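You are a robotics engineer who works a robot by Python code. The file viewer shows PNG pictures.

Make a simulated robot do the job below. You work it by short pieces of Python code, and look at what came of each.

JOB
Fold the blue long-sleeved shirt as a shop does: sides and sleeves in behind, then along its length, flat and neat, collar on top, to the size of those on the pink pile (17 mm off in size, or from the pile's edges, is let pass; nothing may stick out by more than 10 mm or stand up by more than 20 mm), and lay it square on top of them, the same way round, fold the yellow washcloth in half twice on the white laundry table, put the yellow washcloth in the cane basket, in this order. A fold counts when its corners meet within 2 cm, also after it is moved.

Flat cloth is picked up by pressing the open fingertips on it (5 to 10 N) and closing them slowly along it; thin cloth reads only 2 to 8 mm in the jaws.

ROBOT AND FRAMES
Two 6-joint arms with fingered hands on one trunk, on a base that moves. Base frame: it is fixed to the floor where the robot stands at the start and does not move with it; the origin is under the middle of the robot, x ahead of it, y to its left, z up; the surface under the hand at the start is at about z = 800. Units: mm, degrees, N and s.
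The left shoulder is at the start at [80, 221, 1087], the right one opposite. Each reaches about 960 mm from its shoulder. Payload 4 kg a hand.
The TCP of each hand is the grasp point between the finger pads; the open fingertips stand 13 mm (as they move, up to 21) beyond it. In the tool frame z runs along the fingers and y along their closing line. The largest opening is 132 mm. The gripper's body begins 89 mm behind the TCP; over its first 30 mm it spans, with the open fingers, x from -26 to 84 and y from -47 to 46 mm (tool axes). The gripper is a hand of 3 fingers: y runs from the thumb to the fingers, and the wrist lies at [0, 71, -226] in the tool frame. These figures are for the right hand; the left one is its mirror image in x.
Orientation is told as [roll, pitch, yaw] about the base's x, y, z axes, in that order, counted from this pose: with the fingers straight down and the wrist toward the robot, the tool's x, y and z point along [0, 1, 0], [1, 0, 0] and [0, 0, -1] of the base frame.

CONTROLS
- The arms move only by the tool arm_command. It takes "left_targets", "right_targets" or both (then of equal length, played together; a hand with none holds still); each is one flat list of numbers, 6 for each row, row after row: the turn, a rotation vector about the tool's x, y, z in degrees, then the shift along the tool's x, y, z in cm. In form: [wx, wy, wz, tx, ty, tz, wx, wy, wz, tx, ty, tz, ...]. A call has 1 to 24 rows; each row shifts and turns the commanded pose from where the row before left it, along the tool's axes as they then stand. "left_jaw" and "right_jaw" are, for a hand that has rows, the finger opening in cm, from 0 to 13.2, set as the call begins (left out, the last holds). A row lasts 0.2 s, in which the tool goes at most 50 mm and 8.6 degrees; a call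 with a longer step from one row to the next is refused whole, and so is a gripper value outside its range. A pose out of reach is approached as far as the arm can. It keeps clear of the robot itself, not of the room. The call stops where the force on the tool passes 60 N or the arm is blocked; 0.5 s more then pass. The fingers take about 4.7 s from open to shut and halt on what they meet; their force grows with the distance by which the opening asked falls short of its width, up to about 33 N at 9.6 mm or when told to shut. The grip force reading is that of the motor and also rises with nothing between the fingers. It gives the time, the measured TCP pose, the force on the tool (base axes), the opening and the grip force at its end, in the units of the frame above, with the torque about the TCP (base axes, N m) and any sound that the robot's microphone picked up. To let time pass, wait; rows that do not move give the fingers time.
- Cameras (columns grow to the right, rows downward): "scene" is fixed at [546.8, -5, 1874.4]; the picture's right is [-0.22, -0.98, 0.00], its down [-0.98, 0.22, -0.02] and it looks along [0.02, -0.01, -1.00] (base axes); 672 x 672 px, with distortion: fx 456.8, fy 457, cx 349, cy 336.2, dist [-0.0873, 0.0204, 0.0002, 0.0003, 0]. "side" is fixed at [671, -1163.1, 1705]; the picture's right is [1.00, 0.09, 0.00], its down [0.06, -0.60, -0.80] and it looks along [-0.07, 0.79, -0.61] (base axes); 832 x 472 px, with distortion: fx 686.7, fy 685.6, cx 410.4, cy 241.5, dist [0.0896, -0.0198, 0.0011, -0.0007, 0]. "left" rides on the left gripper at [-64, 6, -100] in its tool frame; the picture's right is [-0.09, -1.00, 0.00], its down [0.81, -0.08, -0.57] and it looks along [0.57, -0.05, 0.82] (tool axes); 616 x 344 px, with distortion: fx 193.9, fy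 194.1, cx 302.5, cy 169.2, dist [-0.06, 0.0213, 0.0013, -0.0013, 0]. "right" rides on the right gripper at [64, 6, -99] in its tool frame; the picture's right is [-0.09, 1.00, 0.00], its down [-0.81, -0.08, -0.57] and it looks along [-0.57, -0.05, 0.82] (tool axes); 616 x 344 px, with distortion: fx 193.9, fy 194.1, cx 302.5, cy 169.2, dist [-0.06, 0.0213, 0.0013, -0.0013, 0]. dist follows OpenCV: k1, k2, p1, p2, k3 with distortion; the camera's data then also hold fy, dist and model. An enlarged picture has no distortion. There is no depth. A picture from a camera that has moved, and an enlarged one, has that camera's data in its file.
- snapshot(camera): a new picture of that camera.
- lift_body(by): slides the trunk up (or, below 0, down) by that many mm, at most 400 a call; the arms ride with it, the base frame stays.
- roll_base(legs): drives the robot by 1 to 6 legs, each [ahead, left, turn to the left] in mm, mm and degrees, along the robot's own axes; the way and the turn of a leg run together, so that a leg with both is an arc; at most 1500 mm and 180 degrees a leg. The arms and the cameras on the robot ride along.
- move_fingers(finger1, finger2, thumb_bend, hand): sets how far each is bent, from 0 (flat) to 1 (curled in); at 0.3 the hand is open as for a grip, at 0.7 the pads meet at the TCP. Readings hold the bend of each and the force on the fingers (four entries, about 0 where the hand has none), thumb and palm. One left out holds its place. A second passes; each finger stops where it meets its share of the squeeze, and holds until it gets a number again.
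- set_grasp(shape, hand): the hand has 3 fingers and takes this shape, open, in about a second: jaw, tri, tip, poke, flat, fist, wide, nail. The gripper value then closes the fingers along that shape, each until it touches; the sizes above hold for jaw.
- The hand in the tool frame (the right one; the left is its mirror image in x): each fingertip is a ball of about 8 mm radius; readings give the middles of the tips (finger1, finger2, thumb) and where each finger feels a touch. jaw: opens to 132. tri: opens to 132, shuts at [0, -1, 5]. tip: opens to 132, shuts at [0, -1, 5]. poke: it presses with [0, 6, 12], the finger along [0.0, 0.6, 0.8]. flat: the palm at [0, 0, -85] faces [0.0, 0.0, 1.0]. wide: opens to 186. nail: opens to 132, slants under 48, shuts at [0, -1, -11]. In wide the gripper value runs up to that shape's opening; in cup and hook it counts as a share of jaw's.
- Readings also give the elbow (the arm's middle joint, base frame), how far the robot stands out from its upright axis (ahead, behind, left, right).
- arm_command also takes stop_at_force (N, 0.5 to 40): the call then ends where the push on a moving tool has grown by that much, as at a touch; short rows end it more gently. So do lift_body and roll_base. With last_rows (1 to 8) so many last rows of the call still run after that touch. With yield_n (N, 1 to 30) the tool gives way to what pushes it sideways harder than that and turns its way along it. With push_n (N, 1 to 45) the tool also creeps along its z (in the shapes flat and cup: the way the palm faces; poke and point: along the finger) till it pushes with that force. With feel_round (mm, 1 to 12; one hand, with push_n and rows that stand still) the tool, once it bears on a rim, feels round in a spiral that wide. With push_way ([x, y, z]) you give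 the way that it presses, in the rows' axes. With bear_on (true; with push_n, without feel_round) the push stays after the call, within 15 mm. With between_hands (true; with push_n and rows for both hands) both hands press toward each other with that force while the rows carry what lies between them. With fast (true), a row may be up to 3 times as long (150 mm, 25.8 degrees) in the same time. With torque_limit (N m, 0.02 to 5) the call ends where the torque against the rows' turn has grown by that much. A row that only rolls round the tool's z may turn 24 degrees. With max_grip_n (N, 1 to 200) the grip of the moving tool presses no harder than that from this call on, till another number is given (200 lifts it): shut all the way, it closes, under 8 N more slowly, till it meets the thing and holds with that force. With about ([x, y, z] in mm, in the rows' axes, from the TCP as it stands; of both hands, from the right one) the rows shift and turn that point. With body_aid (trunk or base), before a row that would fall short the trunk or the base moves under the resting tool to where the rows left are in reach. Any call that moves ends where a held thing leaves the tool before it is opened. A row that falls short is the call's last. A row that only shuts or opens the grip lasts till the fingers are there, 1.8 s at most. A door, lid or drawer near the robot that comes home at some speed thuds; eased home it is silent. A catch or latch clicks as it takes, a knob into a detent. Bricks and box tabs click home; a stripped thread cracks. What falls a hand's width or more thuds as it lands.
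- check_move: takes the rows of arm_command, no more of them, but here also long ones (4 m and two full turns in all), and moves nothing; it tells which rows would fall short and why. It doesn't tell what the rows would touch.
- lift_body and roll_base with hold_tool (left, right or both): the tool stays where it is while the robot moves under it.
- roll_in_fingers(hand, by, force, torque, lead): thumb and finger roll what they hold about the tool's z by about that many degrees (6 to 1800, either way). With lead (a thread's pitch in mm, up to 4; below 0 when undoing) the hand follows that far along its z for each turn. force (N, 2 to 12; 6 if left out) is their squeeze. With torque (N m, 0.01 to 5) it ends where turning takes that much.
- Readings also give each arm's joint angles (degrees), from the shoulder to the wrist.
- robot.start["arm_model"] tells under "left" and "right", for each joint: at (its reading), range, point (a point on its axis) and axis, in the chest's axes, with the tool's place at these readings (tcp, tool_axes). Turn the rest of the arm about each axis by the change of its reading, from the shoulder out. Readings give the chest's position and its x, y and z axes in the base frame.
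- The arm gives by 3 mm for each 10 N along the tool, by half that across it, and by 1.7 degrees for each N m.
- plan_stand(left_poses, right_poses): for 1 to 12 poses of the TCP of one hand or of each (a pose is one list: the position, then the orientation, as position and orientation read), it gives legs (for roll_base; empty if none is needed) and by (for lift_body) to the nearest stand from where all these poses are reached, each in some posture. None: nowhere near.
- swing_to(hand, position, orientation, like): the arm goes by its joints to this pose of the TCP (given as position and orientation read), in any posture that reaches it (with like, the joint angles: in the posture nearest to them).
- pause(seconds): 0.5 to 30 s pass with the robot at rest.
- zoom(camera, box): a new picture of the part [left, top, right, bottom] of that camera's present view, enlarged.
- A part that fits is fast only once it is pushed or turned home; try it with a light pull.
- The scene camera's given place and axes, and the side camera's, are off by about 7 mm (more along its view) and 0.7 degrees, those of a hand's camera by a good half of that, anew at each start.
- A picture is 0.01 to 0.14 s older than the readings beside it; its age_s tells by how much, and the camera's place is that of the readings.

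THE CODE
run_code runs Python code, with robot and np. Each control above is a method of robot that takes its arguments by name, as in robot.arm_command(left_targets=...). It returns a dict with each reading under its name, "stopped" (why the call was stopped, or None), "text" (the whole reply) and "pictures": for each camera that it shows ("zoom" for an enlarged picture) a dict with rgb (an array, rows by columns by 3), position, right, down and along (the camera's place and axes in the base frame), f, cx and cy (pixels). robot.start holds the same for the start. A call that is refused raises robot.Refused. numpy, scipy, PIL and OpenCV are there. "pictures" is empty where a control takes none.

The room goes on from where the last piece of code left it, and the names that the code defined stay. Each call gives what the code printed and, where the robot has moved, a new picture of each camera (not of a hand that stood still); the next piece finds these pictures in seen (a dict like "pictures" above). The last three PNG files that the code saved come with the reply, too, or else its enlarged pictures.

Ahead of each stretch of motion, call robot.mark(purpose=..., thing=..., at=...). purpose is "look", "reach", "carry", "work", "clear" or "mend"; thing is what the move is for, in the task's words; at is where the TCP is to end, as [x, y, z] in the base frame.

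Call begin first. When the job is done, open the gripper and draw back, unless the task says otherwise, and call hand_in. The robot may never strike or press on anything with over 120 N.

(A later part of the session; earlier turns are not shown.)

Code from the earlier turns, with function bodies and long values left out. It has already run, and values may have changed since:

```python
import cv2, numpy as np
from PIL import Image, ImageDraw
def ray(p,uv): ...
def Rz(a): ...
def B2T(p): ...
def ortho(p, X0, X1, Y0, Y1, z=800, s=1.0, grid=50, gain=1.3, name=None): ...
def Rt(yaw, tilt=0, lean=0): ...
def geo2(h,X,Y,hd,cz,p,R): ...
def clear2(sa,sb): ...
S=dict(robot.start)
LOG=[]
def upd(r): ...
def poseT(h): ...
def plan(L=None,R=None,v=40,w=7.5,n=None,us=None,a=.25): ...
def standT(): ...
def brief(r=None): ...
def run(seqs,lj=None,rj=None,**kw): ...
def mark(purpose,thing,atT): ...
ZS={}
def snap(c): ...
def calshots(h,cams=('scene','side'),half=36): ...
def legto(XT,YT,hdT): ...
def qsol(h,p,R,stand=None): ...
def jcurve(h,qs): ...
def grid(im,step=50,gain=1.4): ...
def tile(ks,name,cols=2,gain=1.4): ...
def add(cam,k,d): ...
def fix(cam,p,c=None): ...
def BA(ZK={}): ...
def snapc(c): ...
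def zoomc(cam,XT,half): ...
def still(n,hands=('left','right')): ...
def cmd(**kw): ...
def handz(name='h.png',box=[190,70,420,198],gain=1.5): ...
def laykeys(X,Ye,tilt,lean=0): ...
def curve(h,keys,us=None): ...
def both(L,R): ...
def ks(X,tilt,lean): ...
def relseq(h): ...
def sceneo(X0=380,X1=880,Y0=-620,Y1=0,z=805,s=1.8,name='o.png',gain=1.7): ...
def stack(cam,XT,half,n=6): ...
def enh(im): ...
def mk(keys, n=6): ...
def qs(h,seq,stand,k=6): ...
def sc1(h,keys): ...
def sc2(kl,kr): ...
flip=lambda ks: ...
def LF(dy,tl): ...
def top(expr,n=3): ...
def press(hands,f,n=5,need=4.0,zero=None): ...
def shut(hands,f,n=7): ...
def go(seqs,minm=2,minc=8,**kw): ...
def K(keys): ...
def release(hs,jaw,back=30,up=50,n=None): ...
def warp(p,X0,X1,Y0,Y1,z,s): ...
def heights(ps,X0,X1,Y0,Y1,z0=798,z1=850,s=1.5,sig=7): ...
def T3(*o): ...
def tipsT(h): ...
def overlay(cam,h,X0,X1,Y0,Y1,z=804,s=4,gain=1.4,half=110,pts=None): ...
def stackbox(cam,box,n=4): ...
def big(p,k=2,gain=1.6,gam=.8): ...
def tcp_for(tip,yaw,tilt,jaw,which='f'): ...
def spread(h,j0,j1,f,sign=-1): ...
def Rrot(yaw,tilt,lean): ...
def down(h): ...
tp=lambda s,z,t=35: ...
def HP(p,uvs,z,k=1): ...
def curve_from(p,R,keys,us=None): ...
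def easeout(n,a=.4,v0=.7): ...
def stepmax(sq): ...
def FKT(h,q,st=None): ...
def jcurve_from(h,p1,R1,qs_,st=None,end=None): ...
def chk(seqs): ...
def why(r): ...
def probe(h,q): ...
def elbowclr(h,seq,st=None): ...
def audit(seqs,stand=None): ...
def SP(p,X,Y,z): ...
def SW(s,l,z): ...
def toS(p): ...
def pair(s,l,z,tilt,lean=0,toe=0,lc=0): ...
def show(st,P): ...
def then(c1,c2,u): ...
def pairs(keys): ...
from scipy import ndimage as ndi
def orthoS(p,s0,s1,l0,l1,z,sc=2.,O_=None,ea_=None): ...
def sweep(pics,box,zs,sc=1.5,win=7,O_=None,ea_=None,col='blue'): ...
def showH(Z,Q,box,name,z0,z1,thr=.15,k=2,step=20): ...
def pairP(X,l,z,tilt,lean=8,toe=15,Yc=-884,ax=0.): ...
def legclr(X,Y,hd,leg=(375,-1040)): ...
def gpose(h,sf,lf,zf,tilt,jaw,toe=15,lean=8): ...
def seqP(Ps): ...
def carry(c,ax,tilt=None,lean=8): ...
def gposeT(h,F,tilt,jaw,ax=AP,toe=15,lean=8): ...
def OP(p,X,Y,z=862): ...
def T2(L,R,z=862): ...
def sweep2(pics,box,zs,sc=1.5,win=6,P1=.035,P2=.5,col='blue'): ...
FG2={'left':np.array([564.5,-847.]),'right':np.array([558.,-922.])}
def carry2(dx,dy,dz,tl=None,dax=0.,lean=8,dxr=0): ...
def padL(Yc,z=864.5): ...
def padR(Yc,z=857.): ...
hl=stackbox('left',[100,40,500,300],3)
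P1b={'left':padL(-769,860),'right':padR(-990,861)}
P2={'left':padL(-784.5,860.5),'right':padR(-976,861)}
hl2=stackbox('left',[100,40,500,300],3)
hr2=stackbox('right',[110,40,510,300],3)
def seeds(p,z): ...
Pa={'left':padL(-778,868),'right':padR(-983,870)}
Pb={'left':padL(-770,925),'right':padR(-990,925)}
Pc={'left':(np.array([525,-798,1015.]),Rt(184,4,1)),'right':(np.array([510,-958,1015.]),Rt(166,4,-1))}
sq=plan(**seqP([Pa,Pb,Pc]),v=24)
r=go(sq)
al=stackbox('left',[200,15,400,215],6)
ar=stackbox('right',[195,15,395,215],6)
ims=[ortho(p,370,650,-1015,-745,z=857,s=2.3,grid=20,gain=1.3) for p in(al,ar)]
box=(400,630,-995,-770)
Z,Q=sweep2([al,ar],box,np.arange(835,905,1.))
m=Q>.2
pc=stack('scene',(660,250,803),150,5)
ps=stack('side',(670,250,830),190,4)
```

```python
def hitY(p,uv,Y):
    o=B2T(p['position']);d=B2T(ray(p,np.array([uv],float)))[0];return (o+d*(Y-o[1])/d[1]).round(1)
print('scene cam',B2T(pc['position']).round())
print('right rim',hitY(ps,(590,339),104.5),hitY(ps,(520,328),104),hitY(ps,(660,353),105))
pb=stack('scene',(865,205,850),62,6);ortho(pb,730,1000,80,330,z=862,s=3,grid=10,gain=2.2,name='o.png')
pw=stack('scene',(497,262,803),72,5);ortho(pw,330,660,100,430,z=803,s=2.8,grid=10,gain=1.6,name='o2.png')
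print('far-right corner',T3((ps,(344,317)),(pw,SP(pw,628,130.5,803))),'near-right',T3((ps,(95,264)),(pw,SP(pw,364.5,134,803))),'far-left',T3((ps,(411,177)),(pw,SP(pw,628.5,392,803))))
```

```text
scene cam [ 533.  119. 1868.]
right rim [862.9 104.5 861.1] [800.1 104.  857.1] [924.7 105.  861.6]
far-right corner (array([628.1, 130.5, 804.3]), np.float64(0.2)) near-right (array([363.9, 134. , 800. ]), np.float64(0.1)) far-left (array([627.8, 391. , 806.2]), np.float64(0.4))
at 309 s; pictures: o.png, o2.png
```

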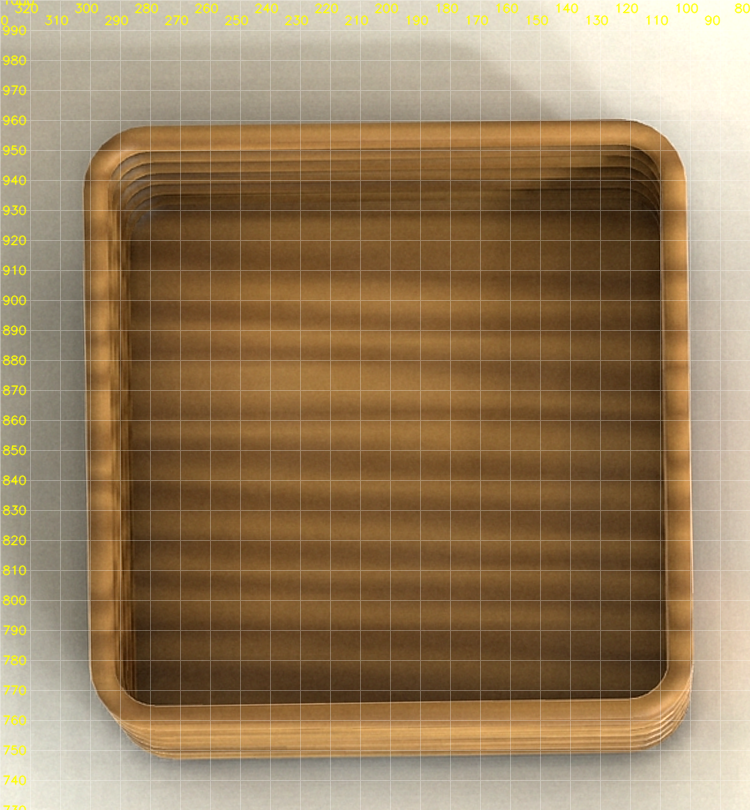

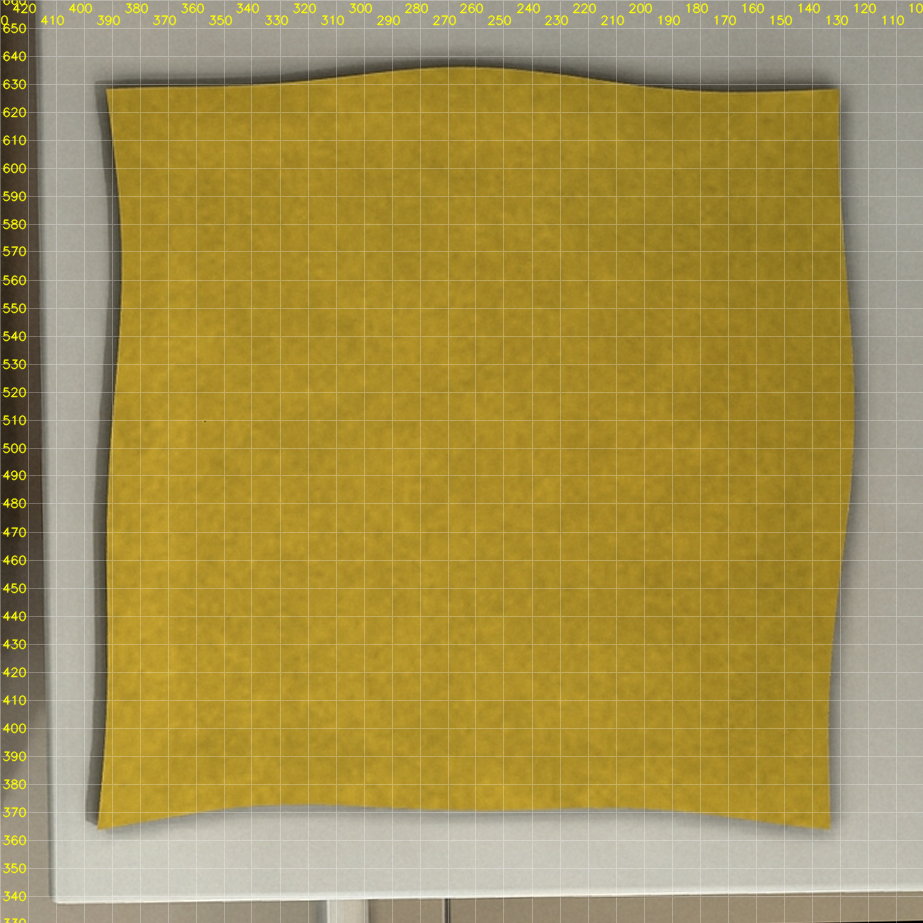

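```python
WALL=440.
def F1(X,z,tilt,yl=186,yr=172): return {'left':(np.array([X,346.,z]),Rt(yl,tilt,-6)),'right':(np.array([X,172.,z]),Rt(yr,tilt,2))}
def Lonly(p,yaw,tilt): return {'left':(np.array(p,float),Rt(yaw,tilt))}
grpA=[F1(598,816,0),F1(500,910,-8),F1(410,828,-22),F1(335,835,0)]
grpB=[Lonly((428,360,820),-90,0),Lonly((428,260,915),-90,-8),Lonly((428,175,835),-90,-22),Lonly((428,100,840),-90,0),Lonly((428,235,822),-90,22),Lonly((430,200,960),-90,0)]
grpC=[Lonly((858,150,985),-90,0),Lonly((858,222,826),-90,8)]
def basewall(X,Y,hd):
    c=np.array([[160,160],[160,-160],[-160,160],[-160,-160]])@Rz(hd)[:2,:2].T+[X,Y];return 428-(c[:,1].max()+130)
def score(st2,groups,verbose=False):
    m=1e9;q7=0
    for P in groups:
        g={h:geo2(h,*st2,P[h][0][None],P[h][1][None]) for h in P}
        for h in P:
            w=min(WALL-(c[0,1]+r_) for c,r_ in g[h][1][:10]);e=elbowclr(h,[P[h]],st2)[0]-90
            m=min(m,g[h][0].min(),w-12,e)
            if verbose: print('  ',h,P[h][0],'m%.0f wall%.0f elb%.0f'%(g[h][0].min(),w,e),qsol(h,*P[h],st2).round())
        if len(P)==2:
            c_=clear2(g['left'][1],g['right'][1])[0];m=min(m,c_)
            if verbose: print('   clr',round(c_))
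        if m<0 and not verbose: return m
    return m
res=[]
for X in range(100,341,40):
  for Y in range(-200,61,40):
    for hd in(-15,0,15,30,45,60):
      if legclr(X,Y,hd,(375,361))<35 or basewall(X,Y,hd)<30 or X-66*np.cos(np.radians(hd))+110*abs(np.sin(np.radians(hd)))>290: continue
      for cz in(1400,1440,1480,1518):
        st2=(X,Y,hd,cz);a=score(st2,grpA+grpB)
        if a>3: res.append((round(min(a,score(st2,grpC))),round(a),X,Y,hd,cz))
res.sort(reverse=True);print(len(res))
for x in res[:10]: print(x)
print(sorted([x for x in res if x[5]==1518],key=lambda x:-x[1])[:8])
```

```text
0
[]
at 309 s; pictures: none, as the robot has not moved
```

```python
for st2 in((180,-60,25,1500),(140,0,10,1500)):
    print(st2,legclr(*st2[:3],(375,361)),basewall(*st2[:3]));score(st2,grpA+grpB+grpC[:0],True)
```

```text
(180, -60, 25, 1500) 87.27151173979775 145.3718321956241
   left [598. 346. 816.] m38 wall58 elb145 [ -4.   4.  77.   8. -41. 159.]
   right [598. 172. 816.] m37 wall198 elb152 [-41.  14.  65. -41. -73. -96.]
   clr 22
   left [500. 346. 910.] m36 wall60 elb43 [  5. -15. 111.  17. -49. 149.]
   right [500. 172. 910.] m20 wall194 elb102 [-57.   7.  88. -48. -95. -95.]
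   clr 14
   left [410. 346. 828.] m24 wall62 elb-40 [ 26. -28. 100.  68. -38.  89.]
   right [410. 172. 828.] m15 wall187 elb83 [ -76.   12.   61.  -57. -100.  -68.]
   clr -15
   left [335. 346. 835.] m27 wall58 elb-47 [ 27. -29. 110.  32. -51. 118.]
   right [335. 172. 835.] m16 wall198 elb78 [-76.   8.  76. -38. -99. -73.]
   clr -14
   left [428. 360. 820.] m45 wall32 elb63 [  -2.  -12.   95.  -39.  -70. -103.]
   left [428. 260. 915.] m19 wall148 elb75 [-28. -17. 113. -48. -96. -92.]
   left [428. 175. 835.] m6 wall206 elb93 [ -54.   -9.   87.  -55. -109.  -65.]
   left [428. 100. 840.] m10 wall200 elb95 [ -53.  -11.   97.  -36. -105.  -66.]
   left [428. 235. 822.] m35 wall114 elb59 [  -8.  -14.   99.  -18.  -80. -104.]
   left [430. 200. 960.] m7 wall192 elb83 [ -34.  -16.  121.  -42. -108.  -93.]
(140, 0, 10, 1500) 52.74855511573466 112.64705109133786
   left [598. 346. 816.] m39 wall58 elb115 [  3.  -2.  84.   0. -42. 170.]
   right [598. 172. 816.] m29 wall198 elb163 [ -45.   18.   58.  -41.  -64. -103.]
   clr 22
   left [500. 346. 910.] m31 wall60 elb11 [ 10. -22. 116.   8. -46. 161.]
   right [500. 172. 910.] m29 wall194 elb98 [ -60.    6.   88.  -47.  -86. -103.]
   clr 14
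   left [410. 346. 828.] m5 wall62 elb-78 [ 32. -36. 104.  73. -28.  88.]
   right [410. 172. 828.] m24 wall187 elb72 [-79.   7.  69. -61. -91. -75.]
   clr 2
   left [335. 346. 835.] m7 wall58 elb-89 [ 33. -38. 113.  29. -43. 125.]
   right [335. 172. 835.] m23 wall198 elb75 [-78.   3.  82. -40. -92. -83.]
   clr 4
   left [428. 360. 820.] m40 wall32 elb36 [  3. -18.  99. -40. -75. -95.]
   left [428. 260. 915.] m9 wall134 elb73 [ -26.  -19.  114.  -48. -106.  -83.]
   left [428. 175. 835.] m-2 wall155 elb91 [ -50.   -6.   85.  -50. -117.  -58.]
   left [428. 100. 840.] m4 wall146 elb91 [ -49.   -9.   95.  -32. -111.  -56.]
   left [428. 235. 822.] m33 wall114 elb42 [ -5. -19. 102. -18. -82. -93.]
   left [430. 200. 960.] m-1 wall132 elb80 [ -32.  -16.  122.  -42. -116.  -83.]
at 309 s; pictures: none, as the robot has not moved
```

```python
def F1(X,z,tl,tr=None,Yl=362.,Yr=160.): return {'left':(np.array([X,Yl,z]),Rt(0,tl,0)),'right':(np.array([X,Yr,z]),Rt(180,-tl if tr is None else tr,0))}
grpA=[F1(598,816,0),F1(580,860,8,0),F1(500,915,18,-8),F1(410,828,24,-20),F1(335,835,10,0)]
grpB=[Lonly((428,360,820),-90,0),Lonly((428,260,915),-90,-3),Lonly((428,175,835),-90,-18),Lonly((428,100,840),-90,0),Lonly((428,235,822),-90,22),Lonly((470,200,960),-90,6)]
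grpC=[Lonly((858,150,985),-90,0),Lonly((858,222,826),-90,8)]
res=[]
for X in range(100,341,30):
  for Y in range(-200,61,30):
    for hd in(0,10,20,30,40,50):
      if legclr(X,Y,hd,(375,361))<35 or basewall(X,Y,hd)<30 or X-66*np.cos(np.radians(hd))+110*abs(np.sin(np.radians(hd)))>290: continue
      for cz in(1440,1480,1518,1560):
        st2=(X,Y,hd,cz);a=score(st2,grpA+grpB)
        if a>2: res.append((round(min(a,score(st2,grpC))),round(a),X,Y,hd,cz))
res.sort(reverse=True);print(len(res))
for x in res[:6]: print(x)
print(sorted([x for x in res if x[5]==1518],key=lambda x:-x[1])[:12])
```

```text
0
[]
at 309 s; pictures: none, as the robot has not moved
```

```python
for st2 in((200,-40,30,1500),(220,-100,40,1500)):
    print(st2,legclr(*st2[:3],(375,361)),basewall(*st2[:3]));score(st2,grpA+grpB+grpC[:0],True)
```

```text
(200, -40, 30, 1500) 64.42596326331153 119.43593539448983
   left [598. 362. 816.] m6 wall26 elb293 [ -11.   33.   34.  -12. -105.  -18.]
   right [598. 160. 816.] m46 wall228 elb110 [ -37.    2.   80.  -39.  -69. -103.]
   clr 63
   left [580. 362. 860.] m-1 wall26 elb218 [ -10.   18.   67.  -12. -116.  -23.]
   right [580. 160. 860.] m38 wall228 elb102 [ -40.   -1.   90.  -38.  -77. -106.]
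   clr 62
   left [500. 362. 915.] m-5 wall26 elb122 [  -3.   -0.  101.  -11. -120.  -31.]
   right [500. 160. 915.] m23 wall228 elb91 [-57.  -5. 102. -48. -92. -98.]
   clr 44
   left [410. 362. 828.] m17 wall26 elb47 [  7. -14. 100. -10. -98. -38.]
   right [410. 160. 828.] m16 wall228 elb78 [-78.   1.  77. -57. -99. -70.]
   clr 11
   left [335. 362. 835.] m6 wall26 elb35 [   9.  -16.  103.  -20. -109.  -42.]
   right [335. 160. 835.] m17 wall228 elb80 [-78.  -1.  86. -38. -98. -73.]
   clr -4
   left [428. 360. 820.] m43 wall32 elb64 [ -10.  -13.   96.  -40.  -72. -101.]
   left [428. 260. 915.] m18 wall138 elb81 [-33. -17. 114. -43. -97. -93.]
   left [428. 175. 835.] m6 wall188 elb95 [ -59.   -9.   89.  -51. -109.  -65.]
   left [428. 100. 840.] m9 wall186 elb97 [ -61.  -10.   96.  -35. -106.  -63.]
   left [428. 235. 822.] m34 wall114 elb65 [ -17.  -15.   99.  -18.  -81. -101.]
   left [470. 200. 960.] m7 wall180 elb87 [ -37.   -9.  117.  -36. -108.  -95.]
(220, -100, 40, 1500) 119.66441914958443 172.58687155111724
Traceback (most recent call last):
  File "code151", line 2, in <module>
    print(st2,legclr(*st2[:3],(375,361)),basewall(*st2[:3]));score(st2,grpA+grpB+grpC[:0],True)
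                                                             ~~~~~^^^^^^^^^^^^^^^^^^^^^^^^^^^^^
  File "code148", line 16, in score
    if verbose: print('  ',h,P[h][0],'m%.0f wall%.0f elb%.0f'%(g[h][0].min(),w,e),qsol(h,*P[h],st2).round())
                                                                                  ~~~~^^^^^^^^^^^^^
  File "code18", line 5, in qsol
    r=evalpose(h,stand or standT(),p,R);return [q for m,q,_ in r if q[4]<0][0]
                                                               ^
TypeError: 'NoneType' object is not iterable
at 309 s; pictures: none, as the robot has not moved
```

```python
def F1(X,z,tl,tr,Yl=362.,Yr=160.,lr=-3): return {'left':(np.array([X,Yl,z]),Rt(0,tl,0)),'right':(np.array([X,Yr,z]),Rt(180,tr,lr))}
grpA=[F1(598,816,0,0),F1(580,860,16,0),F1(500,915,32,-4,lr=-8),F1(410,828,28,-16,lr=-12),F1(340,835,22,0,lr=-14)]
grpB=[Lonly((428,360,820),-90,0),Lonly((428,260,915),-90,-3),Lonly((428,175,835),-90,-15),Lonly((428,100,840),-90,0),Lonly((428,235,822),-90,22),Lonly((470,200,960),-90,6)]
res=[]
for X in range(130,341,30):
  for Y in range(-140,61,25):
    for hd in(10,20,30,40,50):
      if legclr(X,Y,hd,(375,361))<35 or basewall(X,Y,hd)<30 or X-66*np.cos(np.radians(hd))+110*abs(np.sin(np.radians(hd)))>290: continue
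      for cz in(1440,1480,1518,1550):
        st2=(X,Y,hd,cz);a=score(st2,grpA+grpB)
        if a>2: res.append((round(min(a,score(st2,grpC))),round(a),X,Y,hd,cz))
res.sort(reverse=True);print(len(res))
for x in res[:6]: print(x)
print(sorted([x for x in res if x[5]==1518],key=lambda x:-x[1])[:12])
```

```text
8
(-11, 3, 130, -90, 10, 1480)
(-16, 4, 220, -65, 30, 1518)
(-16, 3, 160, -90, 20, 1480)
(-21, 3, 250, -40, 40, 1518)
(-21, 2, 190, -90, 30, 1480)
(-22, 2, 190, -65, 30, 1480)
[(-16, 4, 220, -65, 30, 1518), (-21, 3, 250, -40, 40, 1518)]
at 309 s; pictures: none, as the robot has not moved
```

```python
score((220,-65,30,1518),grpA+grpB,True)
print('--- left yaw ~190 from near the wall')
def F1b(X,z,t,yl,ll,Yl=345.,Yr=175.): return {'left':(np.array([X,Yl,z]),Rt(yl,t,ll)),'right':(np.array([X,Yr,z]),Rt(180,t,-8))}
gA=[F1b(598,816,0,195,-6),F1b(500,915,0,192,-12),F1b(410,828,-12,188,-14),F1b(340,835,5,188,-14)]
for st2 in((20,95,0,1440),(60,50,0,1460)):
    print(st2,legclr(*st2[:3],(375,361)),basewall(*st2[:3]));score(st2,gA+grpB,True)
```

```text
left [598. 362. 816.] m4 wall26 elb299 [  -8.   34.   30.  -14. -101.  -20.]
   right [598. 160. 816.] m49 wall238 elb113 [-40.   3.  75. -40. -66. -96.]
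   clr 69
   left [580. 362. 860.] m8 wall26 elb188 [  -4.   12.   74.  -11. -107.  -27.]
   right [580. 160. 860.] m41 wall238 elb103 [-43.   1.  86. -39. -74. -99.]
   clr 71
   left [500. 362. 915.] m12 wall26 elb79 [   7.   -8.  105.   -5. -103.  -38.]
   right [500. 160. 915.] m29 wall248 elb91 [-57.  -6. 100. -44. -85. -90.]
   clr 83
   left [410. 362. 828.] m25 wall26 elb38 [ 16. -15.  97.  -9. -90. -45.]
   right [410. 160. 828.] m26 wall256 elb81 [-79.  -2.  77. -56. -89. -59.]
   clr 31
   left [340. 362. 835.] m22 wall26 elb6 [ 24. -20. 102. -15. -93. -53.]
   right [340. 160. 835.] m25 wall260 elb85 [-82.  -4.  85. -42. -87. -59.]
   clr 18
   left [428. 360. 820.] m50 wall32 elb58 [  -4.  -13.   93.  -40.  -65. -104.]
   left [428. 260. 915.] m24 wall138 elb75 [-27. -20. 114. -43. -91. -94.]
   left [428. 175. 835.] m13 wall202 elb100 [ -55.  -13.   91.  -50. -102.  -65.]
   left [428. 100. 840.] m13 wall199 elb103 [ -58.  -13.   96.  -35. -102.  -63.]
   left [428. 235. 822.] m39 wall114 elb56 [ -11.  -16.   97.  -18.  -76. -106.]
   left [470. 200. 960.] m12 wall180 elb81 [ -32.  -13.  117.  -35. -103.  -96.]
--- left yaw ~190 from near the wall
(20, 95, 0, 1440) 69.94819215303377 43.0
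   left [598. 345. 816.] m51 wall59 elb173 [  -2.    9.   81.  -19.  -54. -159.]
   right [598. 175. 816.] m37 wall233 elb198 [ -32.   21.   65.  -20.  -49. -137.]
   clr 57
   left [500. 345. 915.] m34 wall70 elb97 [  -5.   -5.  113.  -21.  -72. -167.]
   right [500. 175. 915.] m44 wall233 elb130 [ -39.    8.   99.  -20.  -71. -138.]
   clr 37
   left [410. 345. 828.] m35 wall47 elb47 [ -11.  -26.  112.  -38.  -44. -147.]
   right [410. 175. 828.] m49 wall233 elb92 [ -54.   -7.   98.  -43.  -57. -111.]
   clr 28
   left [340. 345. 835.] m28 wall50 elb43 [  -9.  -28.  119.  -23.  -61. -163.]
   right [340. 175. 835.] m43 wall233 elb93 [ -55.   -8.  104.  -26.  -71. -119.]
   clr 36
   left [428. 360. 820.] m20 wall32 elb83 [ -5.  -8. 101. -40. -95. -89.]
   left [428. 260. 915.] m-4 wall72 elb103 [ -23.   -3.  111.  -46. -119.  -87.]
   left [428. 175. 835.] m-6 wall72 elb126 [ -39.    7.   83.  -48. -121.  -65.]
   left [428. 100. 840.] m-4 wall72 elb130 [ -41.    8.   86.  -34. -119.  -59.]
   left [428. 235. 822.] m17 wall71 elb86 [-11.  -7. 102. -18. -98. -82.]
   left [470. 200. 960.] m-10 wall72 elb143 [ -24.    7.  110.  -39. -125.  -87.]
(60, 50, 0, 1460) 64.39316070523117 88.0
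   left [598. 345. 816.] m47 wall59 elb143 [   5.    3.   85.  -15.  -50. -166.]
   right [598. 175. 816.] m34 wall233 elb183 [ -39.   20.   62.  -25.  -48. -127.]
   clr 57
   left [500. 345. 915.] m31 wall70 elb63 [   3.  -12.  116.  -17.  -66. -174.]
   right [500. 175. 915.] m44 wall233 elb119 [ -47.    8.   96.  -25.  -71. -129.]
   clr 37
   left [410. 345. 828.] m22 wall78 elb17 [   1.  -32.  112.  -31.  -32. -158.]
   right [410. 175. 828.] m43 wall233 elb90 [ -64.   -4.   92.  -48.  -62. -101.]
   clr 28
   left [340. 345. 835.] m20 wall73 elb6 [   5.  -34.  119.  -16.  -50. -176.]
   right [340. 175. 835.] m43 wall233 elb91 [ -64.   -5.   98.  -30.  -72. -109.]
   clr 36
   left [428. 360. 820.] m28 wall32 elb52 [  4. -14. 103. -40. -87. -92.]
   left [428. 260. 915.] m2 wall106 elb74 [ -18.  -11.  116.  -45. -113.  -87.]
   left [428. 175. 835.] m-4 wall117 elb100 [ -37.   -2.   90.  -48. -119.  -65.]
   left [428. 100. 840.] m-2 wall117 elb102 [ -40.   -1.   94.  -34. -117.  -59.]
   left [428. 235. 822.] m23 wall114 elb56 [ -3. -14. 105. -18. -92. -87.]
   left [470. 200. 960.] m-6 wall117 elb107 [ -19.   -2.  116.  -38. -121.  -89.]
at 309 s; pictures: none, as the robot has not moved
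```

```python
def F1b(X,z,t,yl,ll,Yl=351.,Yr=168.,yr=174,lr=-3): return {'left':(np.array([X,Yl,z]),Rt(yl,t,ll)),'right':(np.array([X,Yr,z]),Rt(yr,t,lr))}
gA=[F1b(597,816,0,195,-6),F1b(495,893,-3,196,-11,lr=-7),F1b(411,826,-14,190,-13,yr=180,lr=-8),F1b(345,830,2,192,-13,yr=180,lr=-8)]
score((25,92,0,1518),gA,True);print(legclr(25,92,0,(375,361)),basewall(25,92,0))
pS=snapc('side');print('handle',hitY(pS,(82,48),385),'casing foot',HP(pS,[(222,343),(233,342),(250,340)],0))
ortho(snapc('scene'),-450,400,0,520,z=0,s=1.,gain=2.2,name='o.png');
```

```text
left [597. 351. 816.] m37 wall53 elb185 [  -0.   11.   66.  -23.  -40. -154.]
   right [597. 168. 816.] m10 wall224 elb228 [ -35.   28.   39.  -37.  -40. -115.]
   clr 43
   left [495. 351. 893.] m48 wall64 elb80 [  -5.   -8.   99.  -27.  -55. -155.]
   right [495. 168. 893.] m56 wall237 elb117 [ -42.    5.   85.  -32.  -59. -120.]
   clr 35
   left [411. 351. 826.] m30 wall56 elb43 [ -10.  -24.   96.  -52.  -33. -129.]
   right [411. 168. 826.] m45 wall240 elb92 [-55.  -6.  83. -54. -48. -95.]
   clr 40
   left [345. 351. 830.] m31 wall58 elb38 [  -7.  -26.  103.  -30.  -47. -151.]
   right [345. 168. 830.] m51 wall240 elb93 [ -56.   -8.   90.  -33.  -57. -109.]
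   clr 48
67.04565734111233 46.0
handle [-405.2  385.  1018.4] casing foot [[-202.8  414.9    0. ]
 [-170.3  431.     0. ]
 [-120.7  458.     0. ]]
at 309 s; pictures: o.png
```

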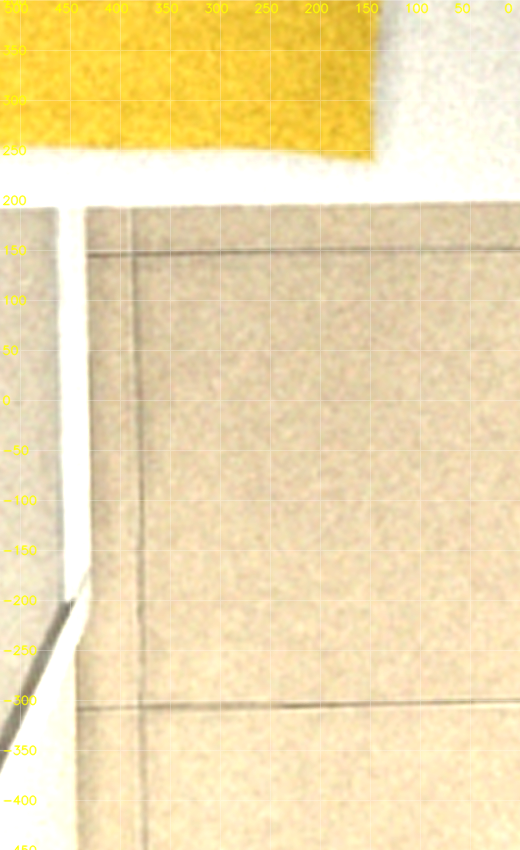

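```python
mark('reach',"yellow washcloth",[597,351,830])
leg=legto(22,88,0.);print(leg)
r=upd(robot.roll_base(legs=[leg]));LOG.append(r);brief(r);why(r);print(np.round(standT(),1))
```

```text
[-150.21123459992864, 846.5760705309518, 12.600000000000001]
left t 314.1 [ 467.8  151.  1015.2] rpy [   1.2   -3.8 -164. ] F [-1.2 -0.3  1.1] w 51.5 g 0.1 q [ -27.   -3.  117.  -24.  -86. -140.]
right t 314.1 [ 487.    -7.7 1014.3] rpy [ -0.9  -4.  178.1] F [ 0.7 -1.   0.2] w 51.5 g 0.0 q [ -22.   -2.  116.  -13.  -80. -158.]
!! stops so far: 1
[  27.    81.9   -0.5 1518. ]
at 314 s; pictures: scene, right, left, side
```

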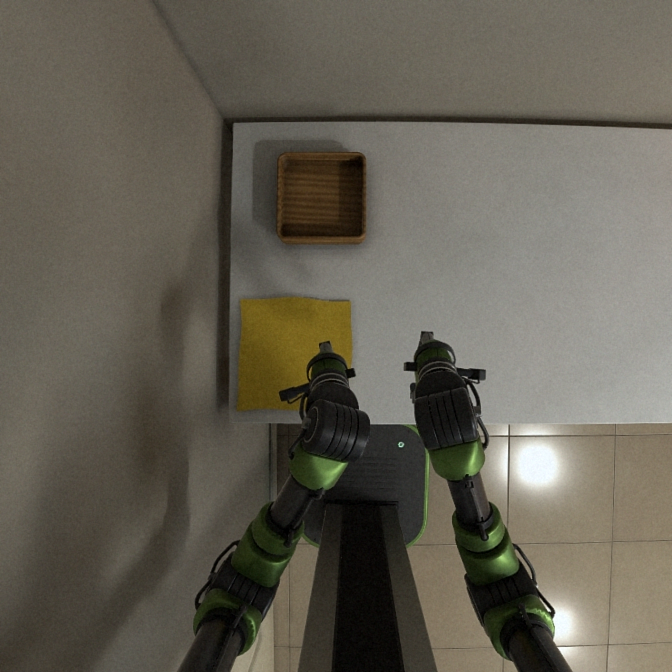

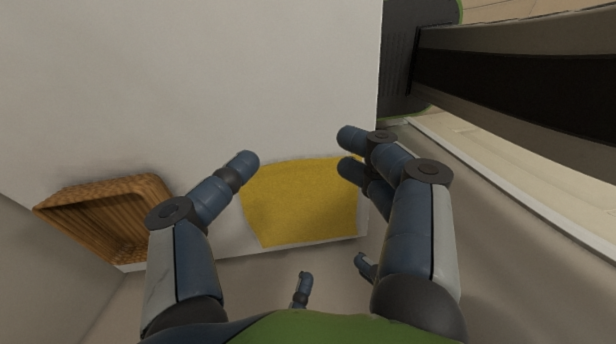

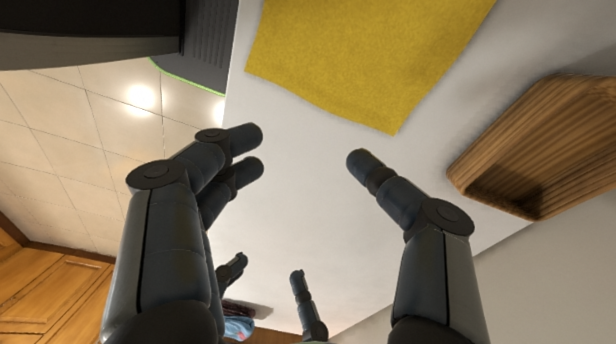

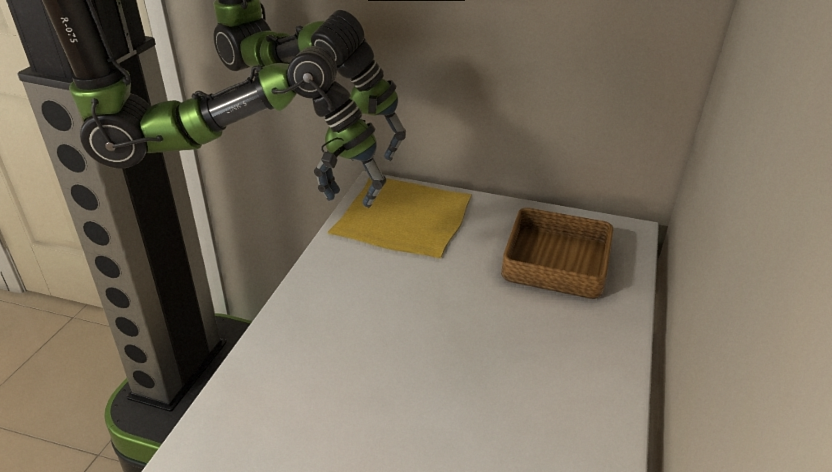

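```python
pl0=snapc('left');pr0=snapc('right');print(HP(pl0,[(246,70),(396,134)],803),HP(pr0,[(263,248),(357,236)],803))
st=standT()
def wallclr(h,seq):
    m,sph=geo2(h,*standT(),np.array([a for a,b in seq],float),np.array([b for a,b in seq]))
    cam=max((p+R@np.array([-84 if h=='left' else 84,y,z]))[1] for p,R in seq for y in(-15,25) for z in(-89,-125))
    kn=max((p+R@np.array([x,y,-25.]))[1] for p,R in seq for x in(-22,22) for y in(-68,68))
    return 'wall: arm %.0f cam %.0f knuckle %.0f'%(min((WALL-c[:,1]-r_).min() for c,r_ in sph[:10]),WALL-cam,WALL-kn)
GW={'left':(np.array([595.5,350,818.]),Rt(192,1.2,-6)),'right':(np.array([594.5,168,818.]),Rt(172,0,0))}
GWu={h:(GW[h][0]+[-3,-4,45],GW[h][1]) for h in GW}
sq=plan(**seqP([GWu,GW]),v=30);audit(sq);print(wallclr('left',sq['left']));qs('left',sq['left'],st,3);chk(sq)
```

```text
[[368.2 134.2 803. ]
 [630.6 134.3 803. ]] [[632.4 395.9 803. ]
 [367.8 407.  803. ]]
rows 18 left m30(wrist@0) right m6(reach@17) clr 32
   elbow-column {'left': 190, 'right': 196}
wall: arm 53 cam 14 knuckle 57
    [-27, -3, 117, -23, -85, -140]    [-19, -2, 114, -20, -81, -148]    [-8, 1, 105, -16, -72, -158]    [-2, 4, 94, -14, -62, -163]    [1, 7, 82, -15, -52, -165]    [2, 9, 70, -17, -43, -163]
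every row is in reach
left fingertips at the last pose, as now bent (base frame): [[626.0, 218.0, 815.0], [625.0, 194.0, 812.0], [694.0, 204.0, 813.0]]
right fingertips at the last pose, as now bent (base frame): [[581.0, 29.0, 813.0], [590.0, 52.0, 813.0], [650.0, 15.0, 814.0]]
at 314 s; pictures: scene, side
```

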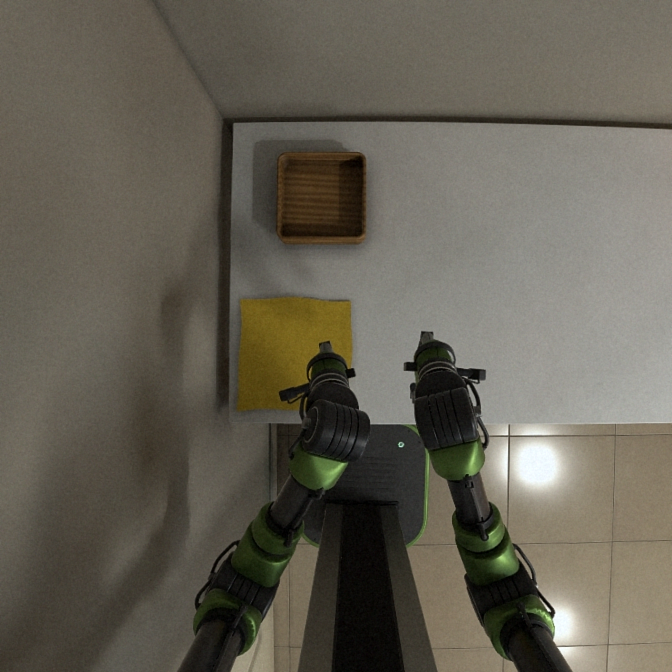

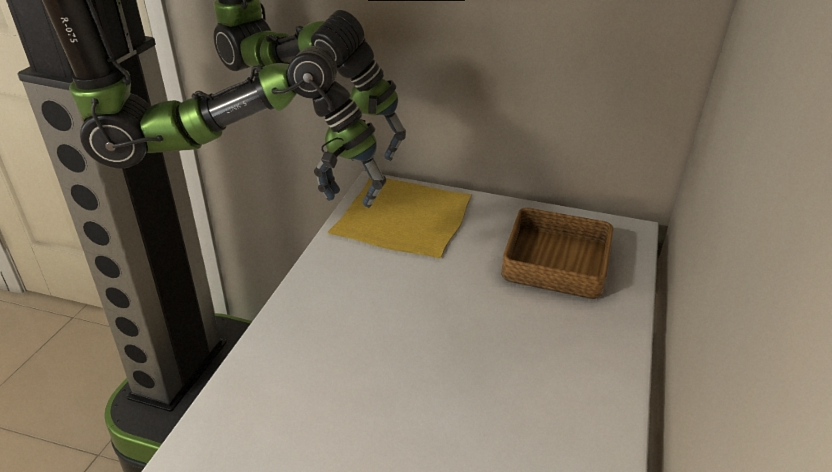

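```python
GW={'left':(np.array([596.5,347,820.]),Rt(192,1.4,-7)),'right':(np.array([595.5,170,820.]),Rt(172,0,0))}
GWu={h:(GW[h][0]+[-3,-4,45],GW[h][1]) for h in GW}
sq=plan(**seqP([GWu,GW]),v=30);print(wallclr('left',sq['left']))
mark('reach',"yellow washcloth's far corners",GW['left'][0])
r=go(sq,lj=36,rj=36);why(r)
for h in GW: print(h,tipsT(h).round(1).tolist())
hl=stackbox('left',[150,20,460,240],3);hr=stackbox('right',[150,20,460,240],3)
Image.fromarray(np.hstack([ortho(hl,540,660,300,420,z=803,s=5,grid=10,gain=1.5),ortho(hr,540,660,100,220,z=803,s=5,grid=10,gain=1.5)])).save('o.png')
pc=stack('scene',(570,380,880),50,2);Image.fromarray(big(pc,1,1.8)).save('s.png')
```

```text
wall: arm 58 cam 18 knuckle 60
rows 18 left m30(wrist@0) right m6(reach@17) clr 23
   elbow-column {'left': 190, 'right': 196}
left t 318.8 [595.9 347.6 819.6] rpy [  -7.    -1.4 -167.9] F [-0.8 -0.3  2.1] w 36.2 g 0.0 q [   1.   10.   68.  -19.  -42. -161.]
right t 318.8 [595.1 170.8 819.5] rpy [  0.2  -0.1 172.3] F [ 0.8 -0.4  1.3] w 34.9 g 0.0 q [ -38.   32.   34.  -41.  -44. -110.]
!! stops so far: 1
left [[567.4, 354.5, 816.4], [572.4, 331.1, 813.5], [622.0, 353.5, 815.1]]
right [[567.8, 162.3, 814.1], [570.8, 185.7, 813.9], [621.6, 166.8, 815.1]]
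at 319 s; pictures: scene, right, left, side, o.png, s.png
```

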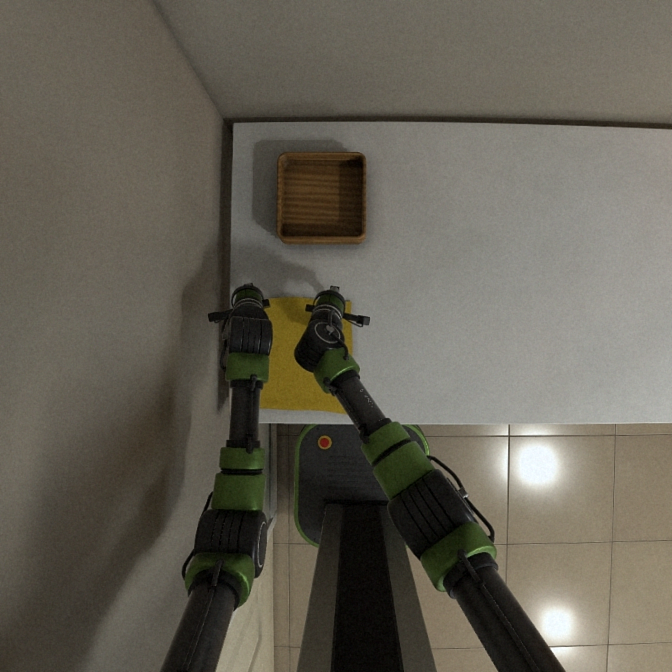

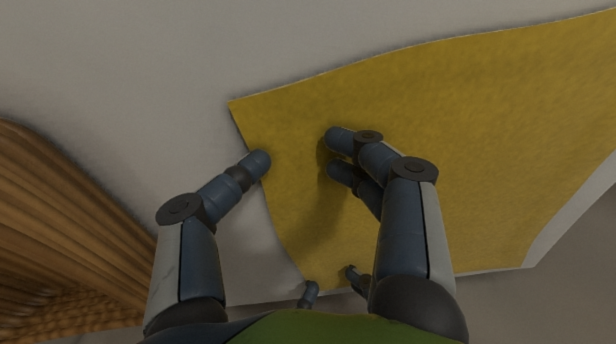

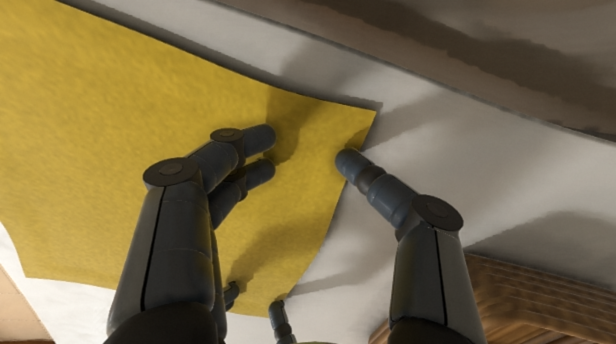

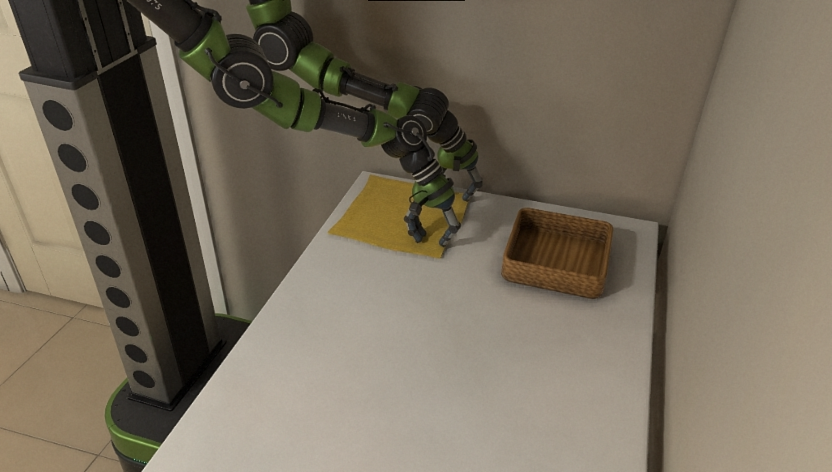

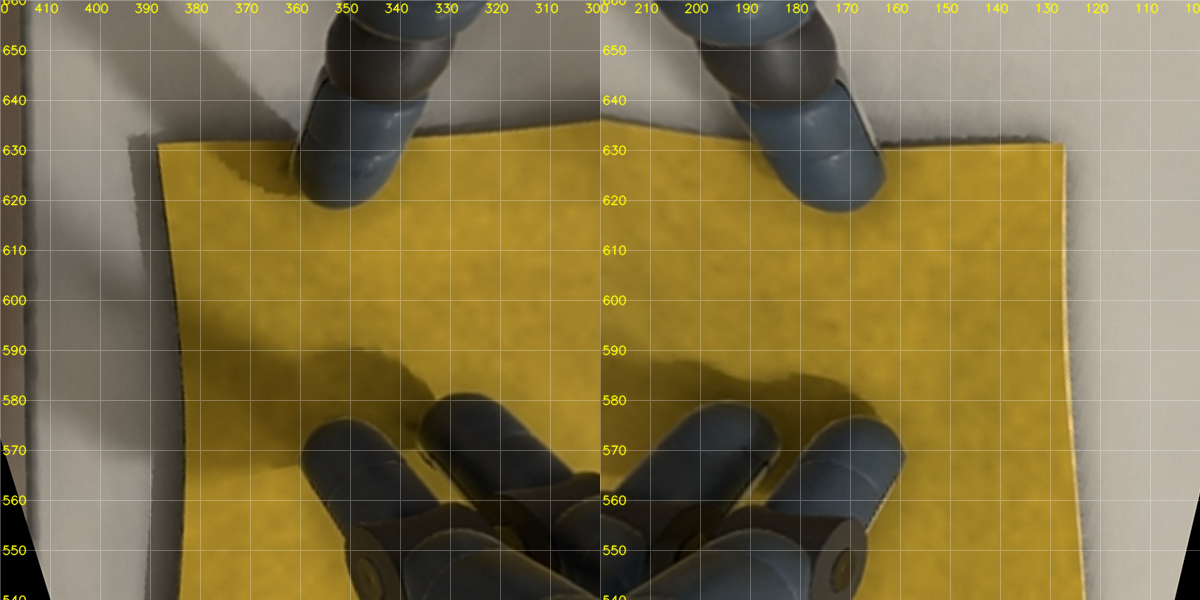

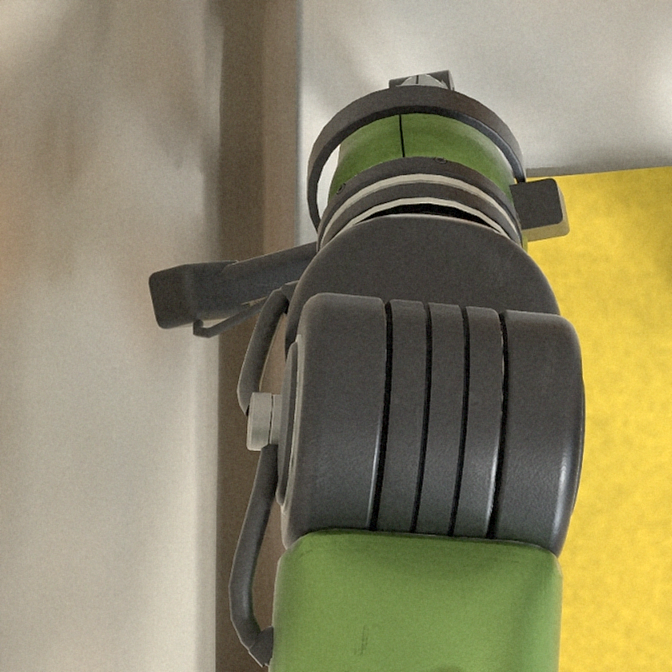

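```python
mark('reach',"yellow washcloth's far corners",[580,344,817])
r=run({h:[(poseT(h)[0]+[0,0,-dz],poseT(h)[1]) for dz in(1.5,2.5)] for h in('left','right')})
press(['left','right'],7.5)
rows=[]
for d in[2,3,3,3,3,2,1,0,0]: rows+=[0,0,0,0,d/10,0]
rows=[float(x) for x in rows]
r=cmd(left_targets=rows,right_targets=rows,left_jaw=0,right_jaw=0,push_n=7.5,max_grip_n=13);why(r)
print(S['left_fingertips'],S['right_fingertips'])
hl=stackbox('left',[150,20,460,240],3);hr=stackbox('right',[150,20,460,240],3);tile([hl,hr],'h.png',2,1.5)
p=stack('side',(500,260,820),110,3);Image.fromarray(big(p,1,1.5)).save('s.png')
```

```text
left t 319.7 [595.7 347.  818. ] rpy [  -7.    -1.4 -167.9] F [-1.4  0.3  4.6] w 35.8 g 0.0 q [   1.   10.   67.  -19.  -42. -160.]
right t 319.7 [595.6 170.7 818.4] rpy [  0.1  -0.1 172.2] F [ 0.2 -1.   3.2] w 35.5 g 0.2 q [ -38.   32.   33.  -42.  -43. -110.]
left t 321.3 [595.8 347.  817.3] rpy [  -6.9   -1.4 -168. ] F [-1.8 -0.7  5.8] w 36.8 g 0.1 q [   1.   10.   67.  -19.  -42. -160.]
right t 321.3 [595.7 170.9 817.7] rpy [  0.1  -0.1 172.3] F [-0.1 -1.5  5.6] w 36.8 g 0.1 q [ -38.   33.   32.  -42.  -42. -109.]
left t 323.7 [580.4 343.6 817.5] rpy [  -6.9   -1.3 -167.9] F [-1.6 -0.8  7.9] w 0.0 g 13.2 q [   0.    8.   70.  -19.  -42. -160.]
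right t 323.7 [579.6 173.8 817.8] rpy [  0.    0.1 172.3] F [0.6 0.2 7.2] w 0.0 g 12.6 q [ -39.   29.   39.  -41.  -45. -110.]
!! stops so far: 1
[[-12.1, 2.3, 6.3], [11.4, 4.8, 4.2], [-0.3, -12.3, 3.1]] [[12.1, 3.5, 5.0], [-12.4, 3.9, 5.3], [0.3, -12.2, 4.1]]
h.png cell 616 346
at 324 s; pictures: scene, right, left, side, h.png, s.png
```

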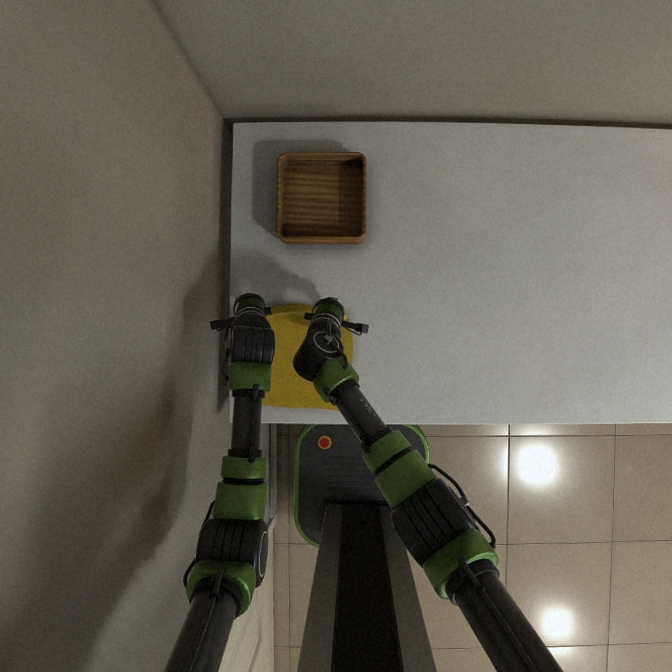

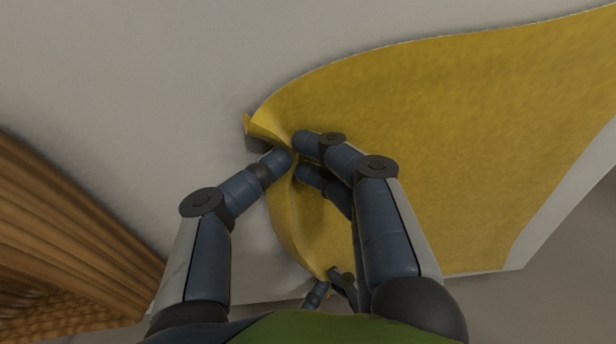

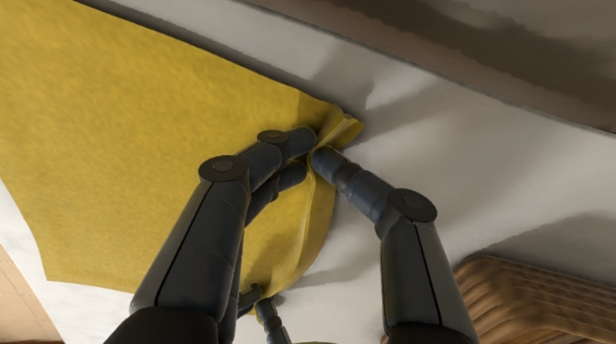

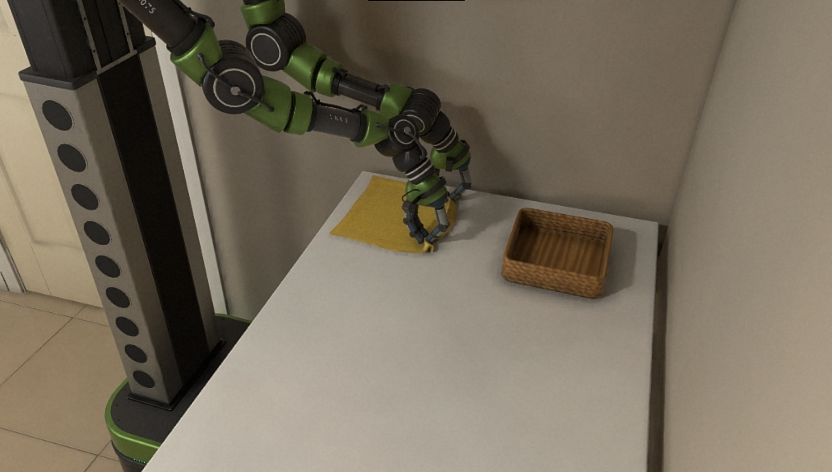

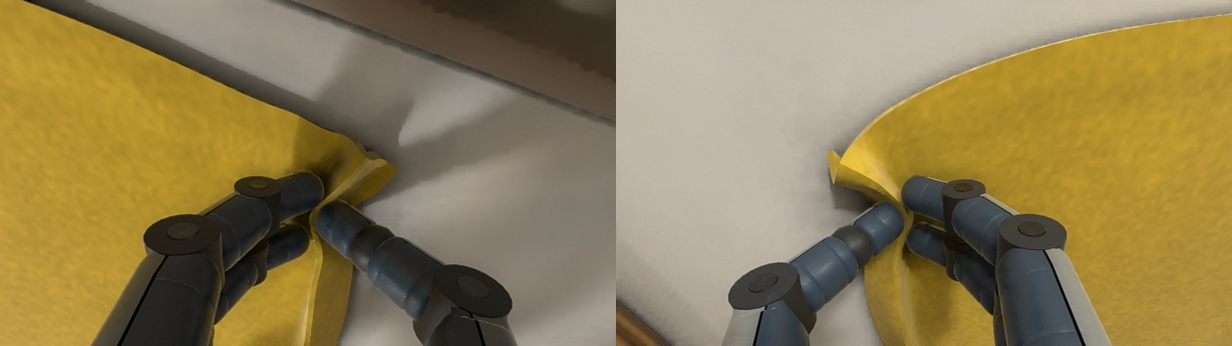

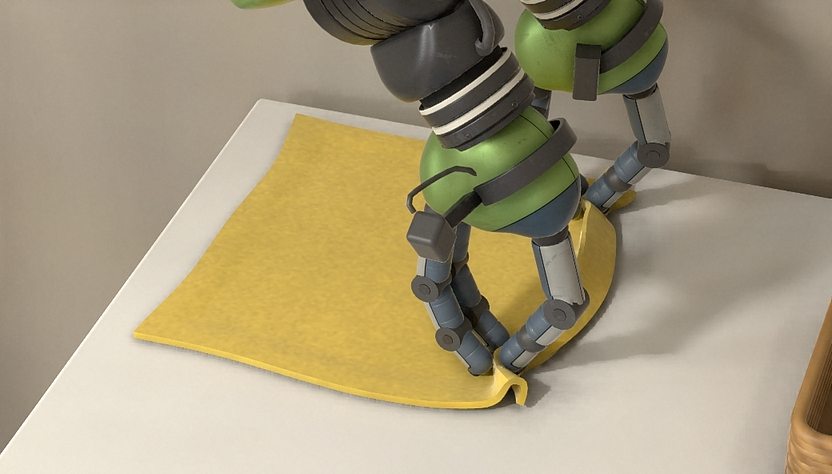

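```python
D=np.array([3.3,-3,0])
def ycorners(X0=330,X1=660,Y0=90,Y1=430,z=804,s=2.8,name='o.png',n=3):
    pw=stack('scene',((X0+X1)/2,(Y0+Y1)/2,z),max(X1-X0,Y1-Y0)*.225+4,n);ortho(pw,X0,X1,Y0,Y1,z=z,s=s,grid=10,gain=1.6,name=name);return pw
print('near corners (side cam)',HP(p,[(134,333),(296,113)],804)+D)
YL,YR=poseT('left')[0][1],poseT('right')[0][1]
def W1(X,z,t,yl,ll,yr,lr,dy): return {'left':(np.array([X,YL+dy,z]),Rt(yl,t,ll)),'right':(np.array([X,YR+dy,z]),Rt(yr,t,lr))}
Ps=[W1(571,851,0,193,-8,173,-2,0),W1(541,881,-1,194,-10,175,-5,1),W1(500,891,-3,194,-11,177,-7,2),W1(460,876,-8,191,-12,180,-8,3),W1(433,846,-13,188,-13,182,-9,3.5)]
sq=plan(**seqP(Ps),v=16,w=4);audit(sq);print(wallclr('left',sq['left']));qs('left',sq['left'],standT(),3);chk(sq)
```

```text
near corners (side cam) [[372.9 129.2 804. ]
 [373.3 391.  804. ]]
rows 18 left m30(sing@17) right m10(reach@0) clr 17
   elbow-column {'left': 127, 'right': 182}
wall: arm 61 cam 22 knuckle 62
    [0, 8, 70, -20, -42, -160]    [0, 5, 77, -20, -46, -160]    [-2, 0, 89, -23, -53, -159]    [-3, -8, 99, -25, -53, -158]    [-5, -17, 103, -31, -44, -153]    [-6, -22, 100, -40, -35, -145]
every row is in reach
left fingertips at the last pose, as now bent (base frame): [[499.0, 253.0, 840.0], [496.0, 229.0, 836.0], [512.0, 239.0, 843.0]]
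right fingertips at the last pose, as now bent (base frame): [[457.0, 63.0, 835.0], [461.0, 87.0, 839.0], [474.0, 72.0, 842.0]]
at 324 s; pictures: scene, side
```

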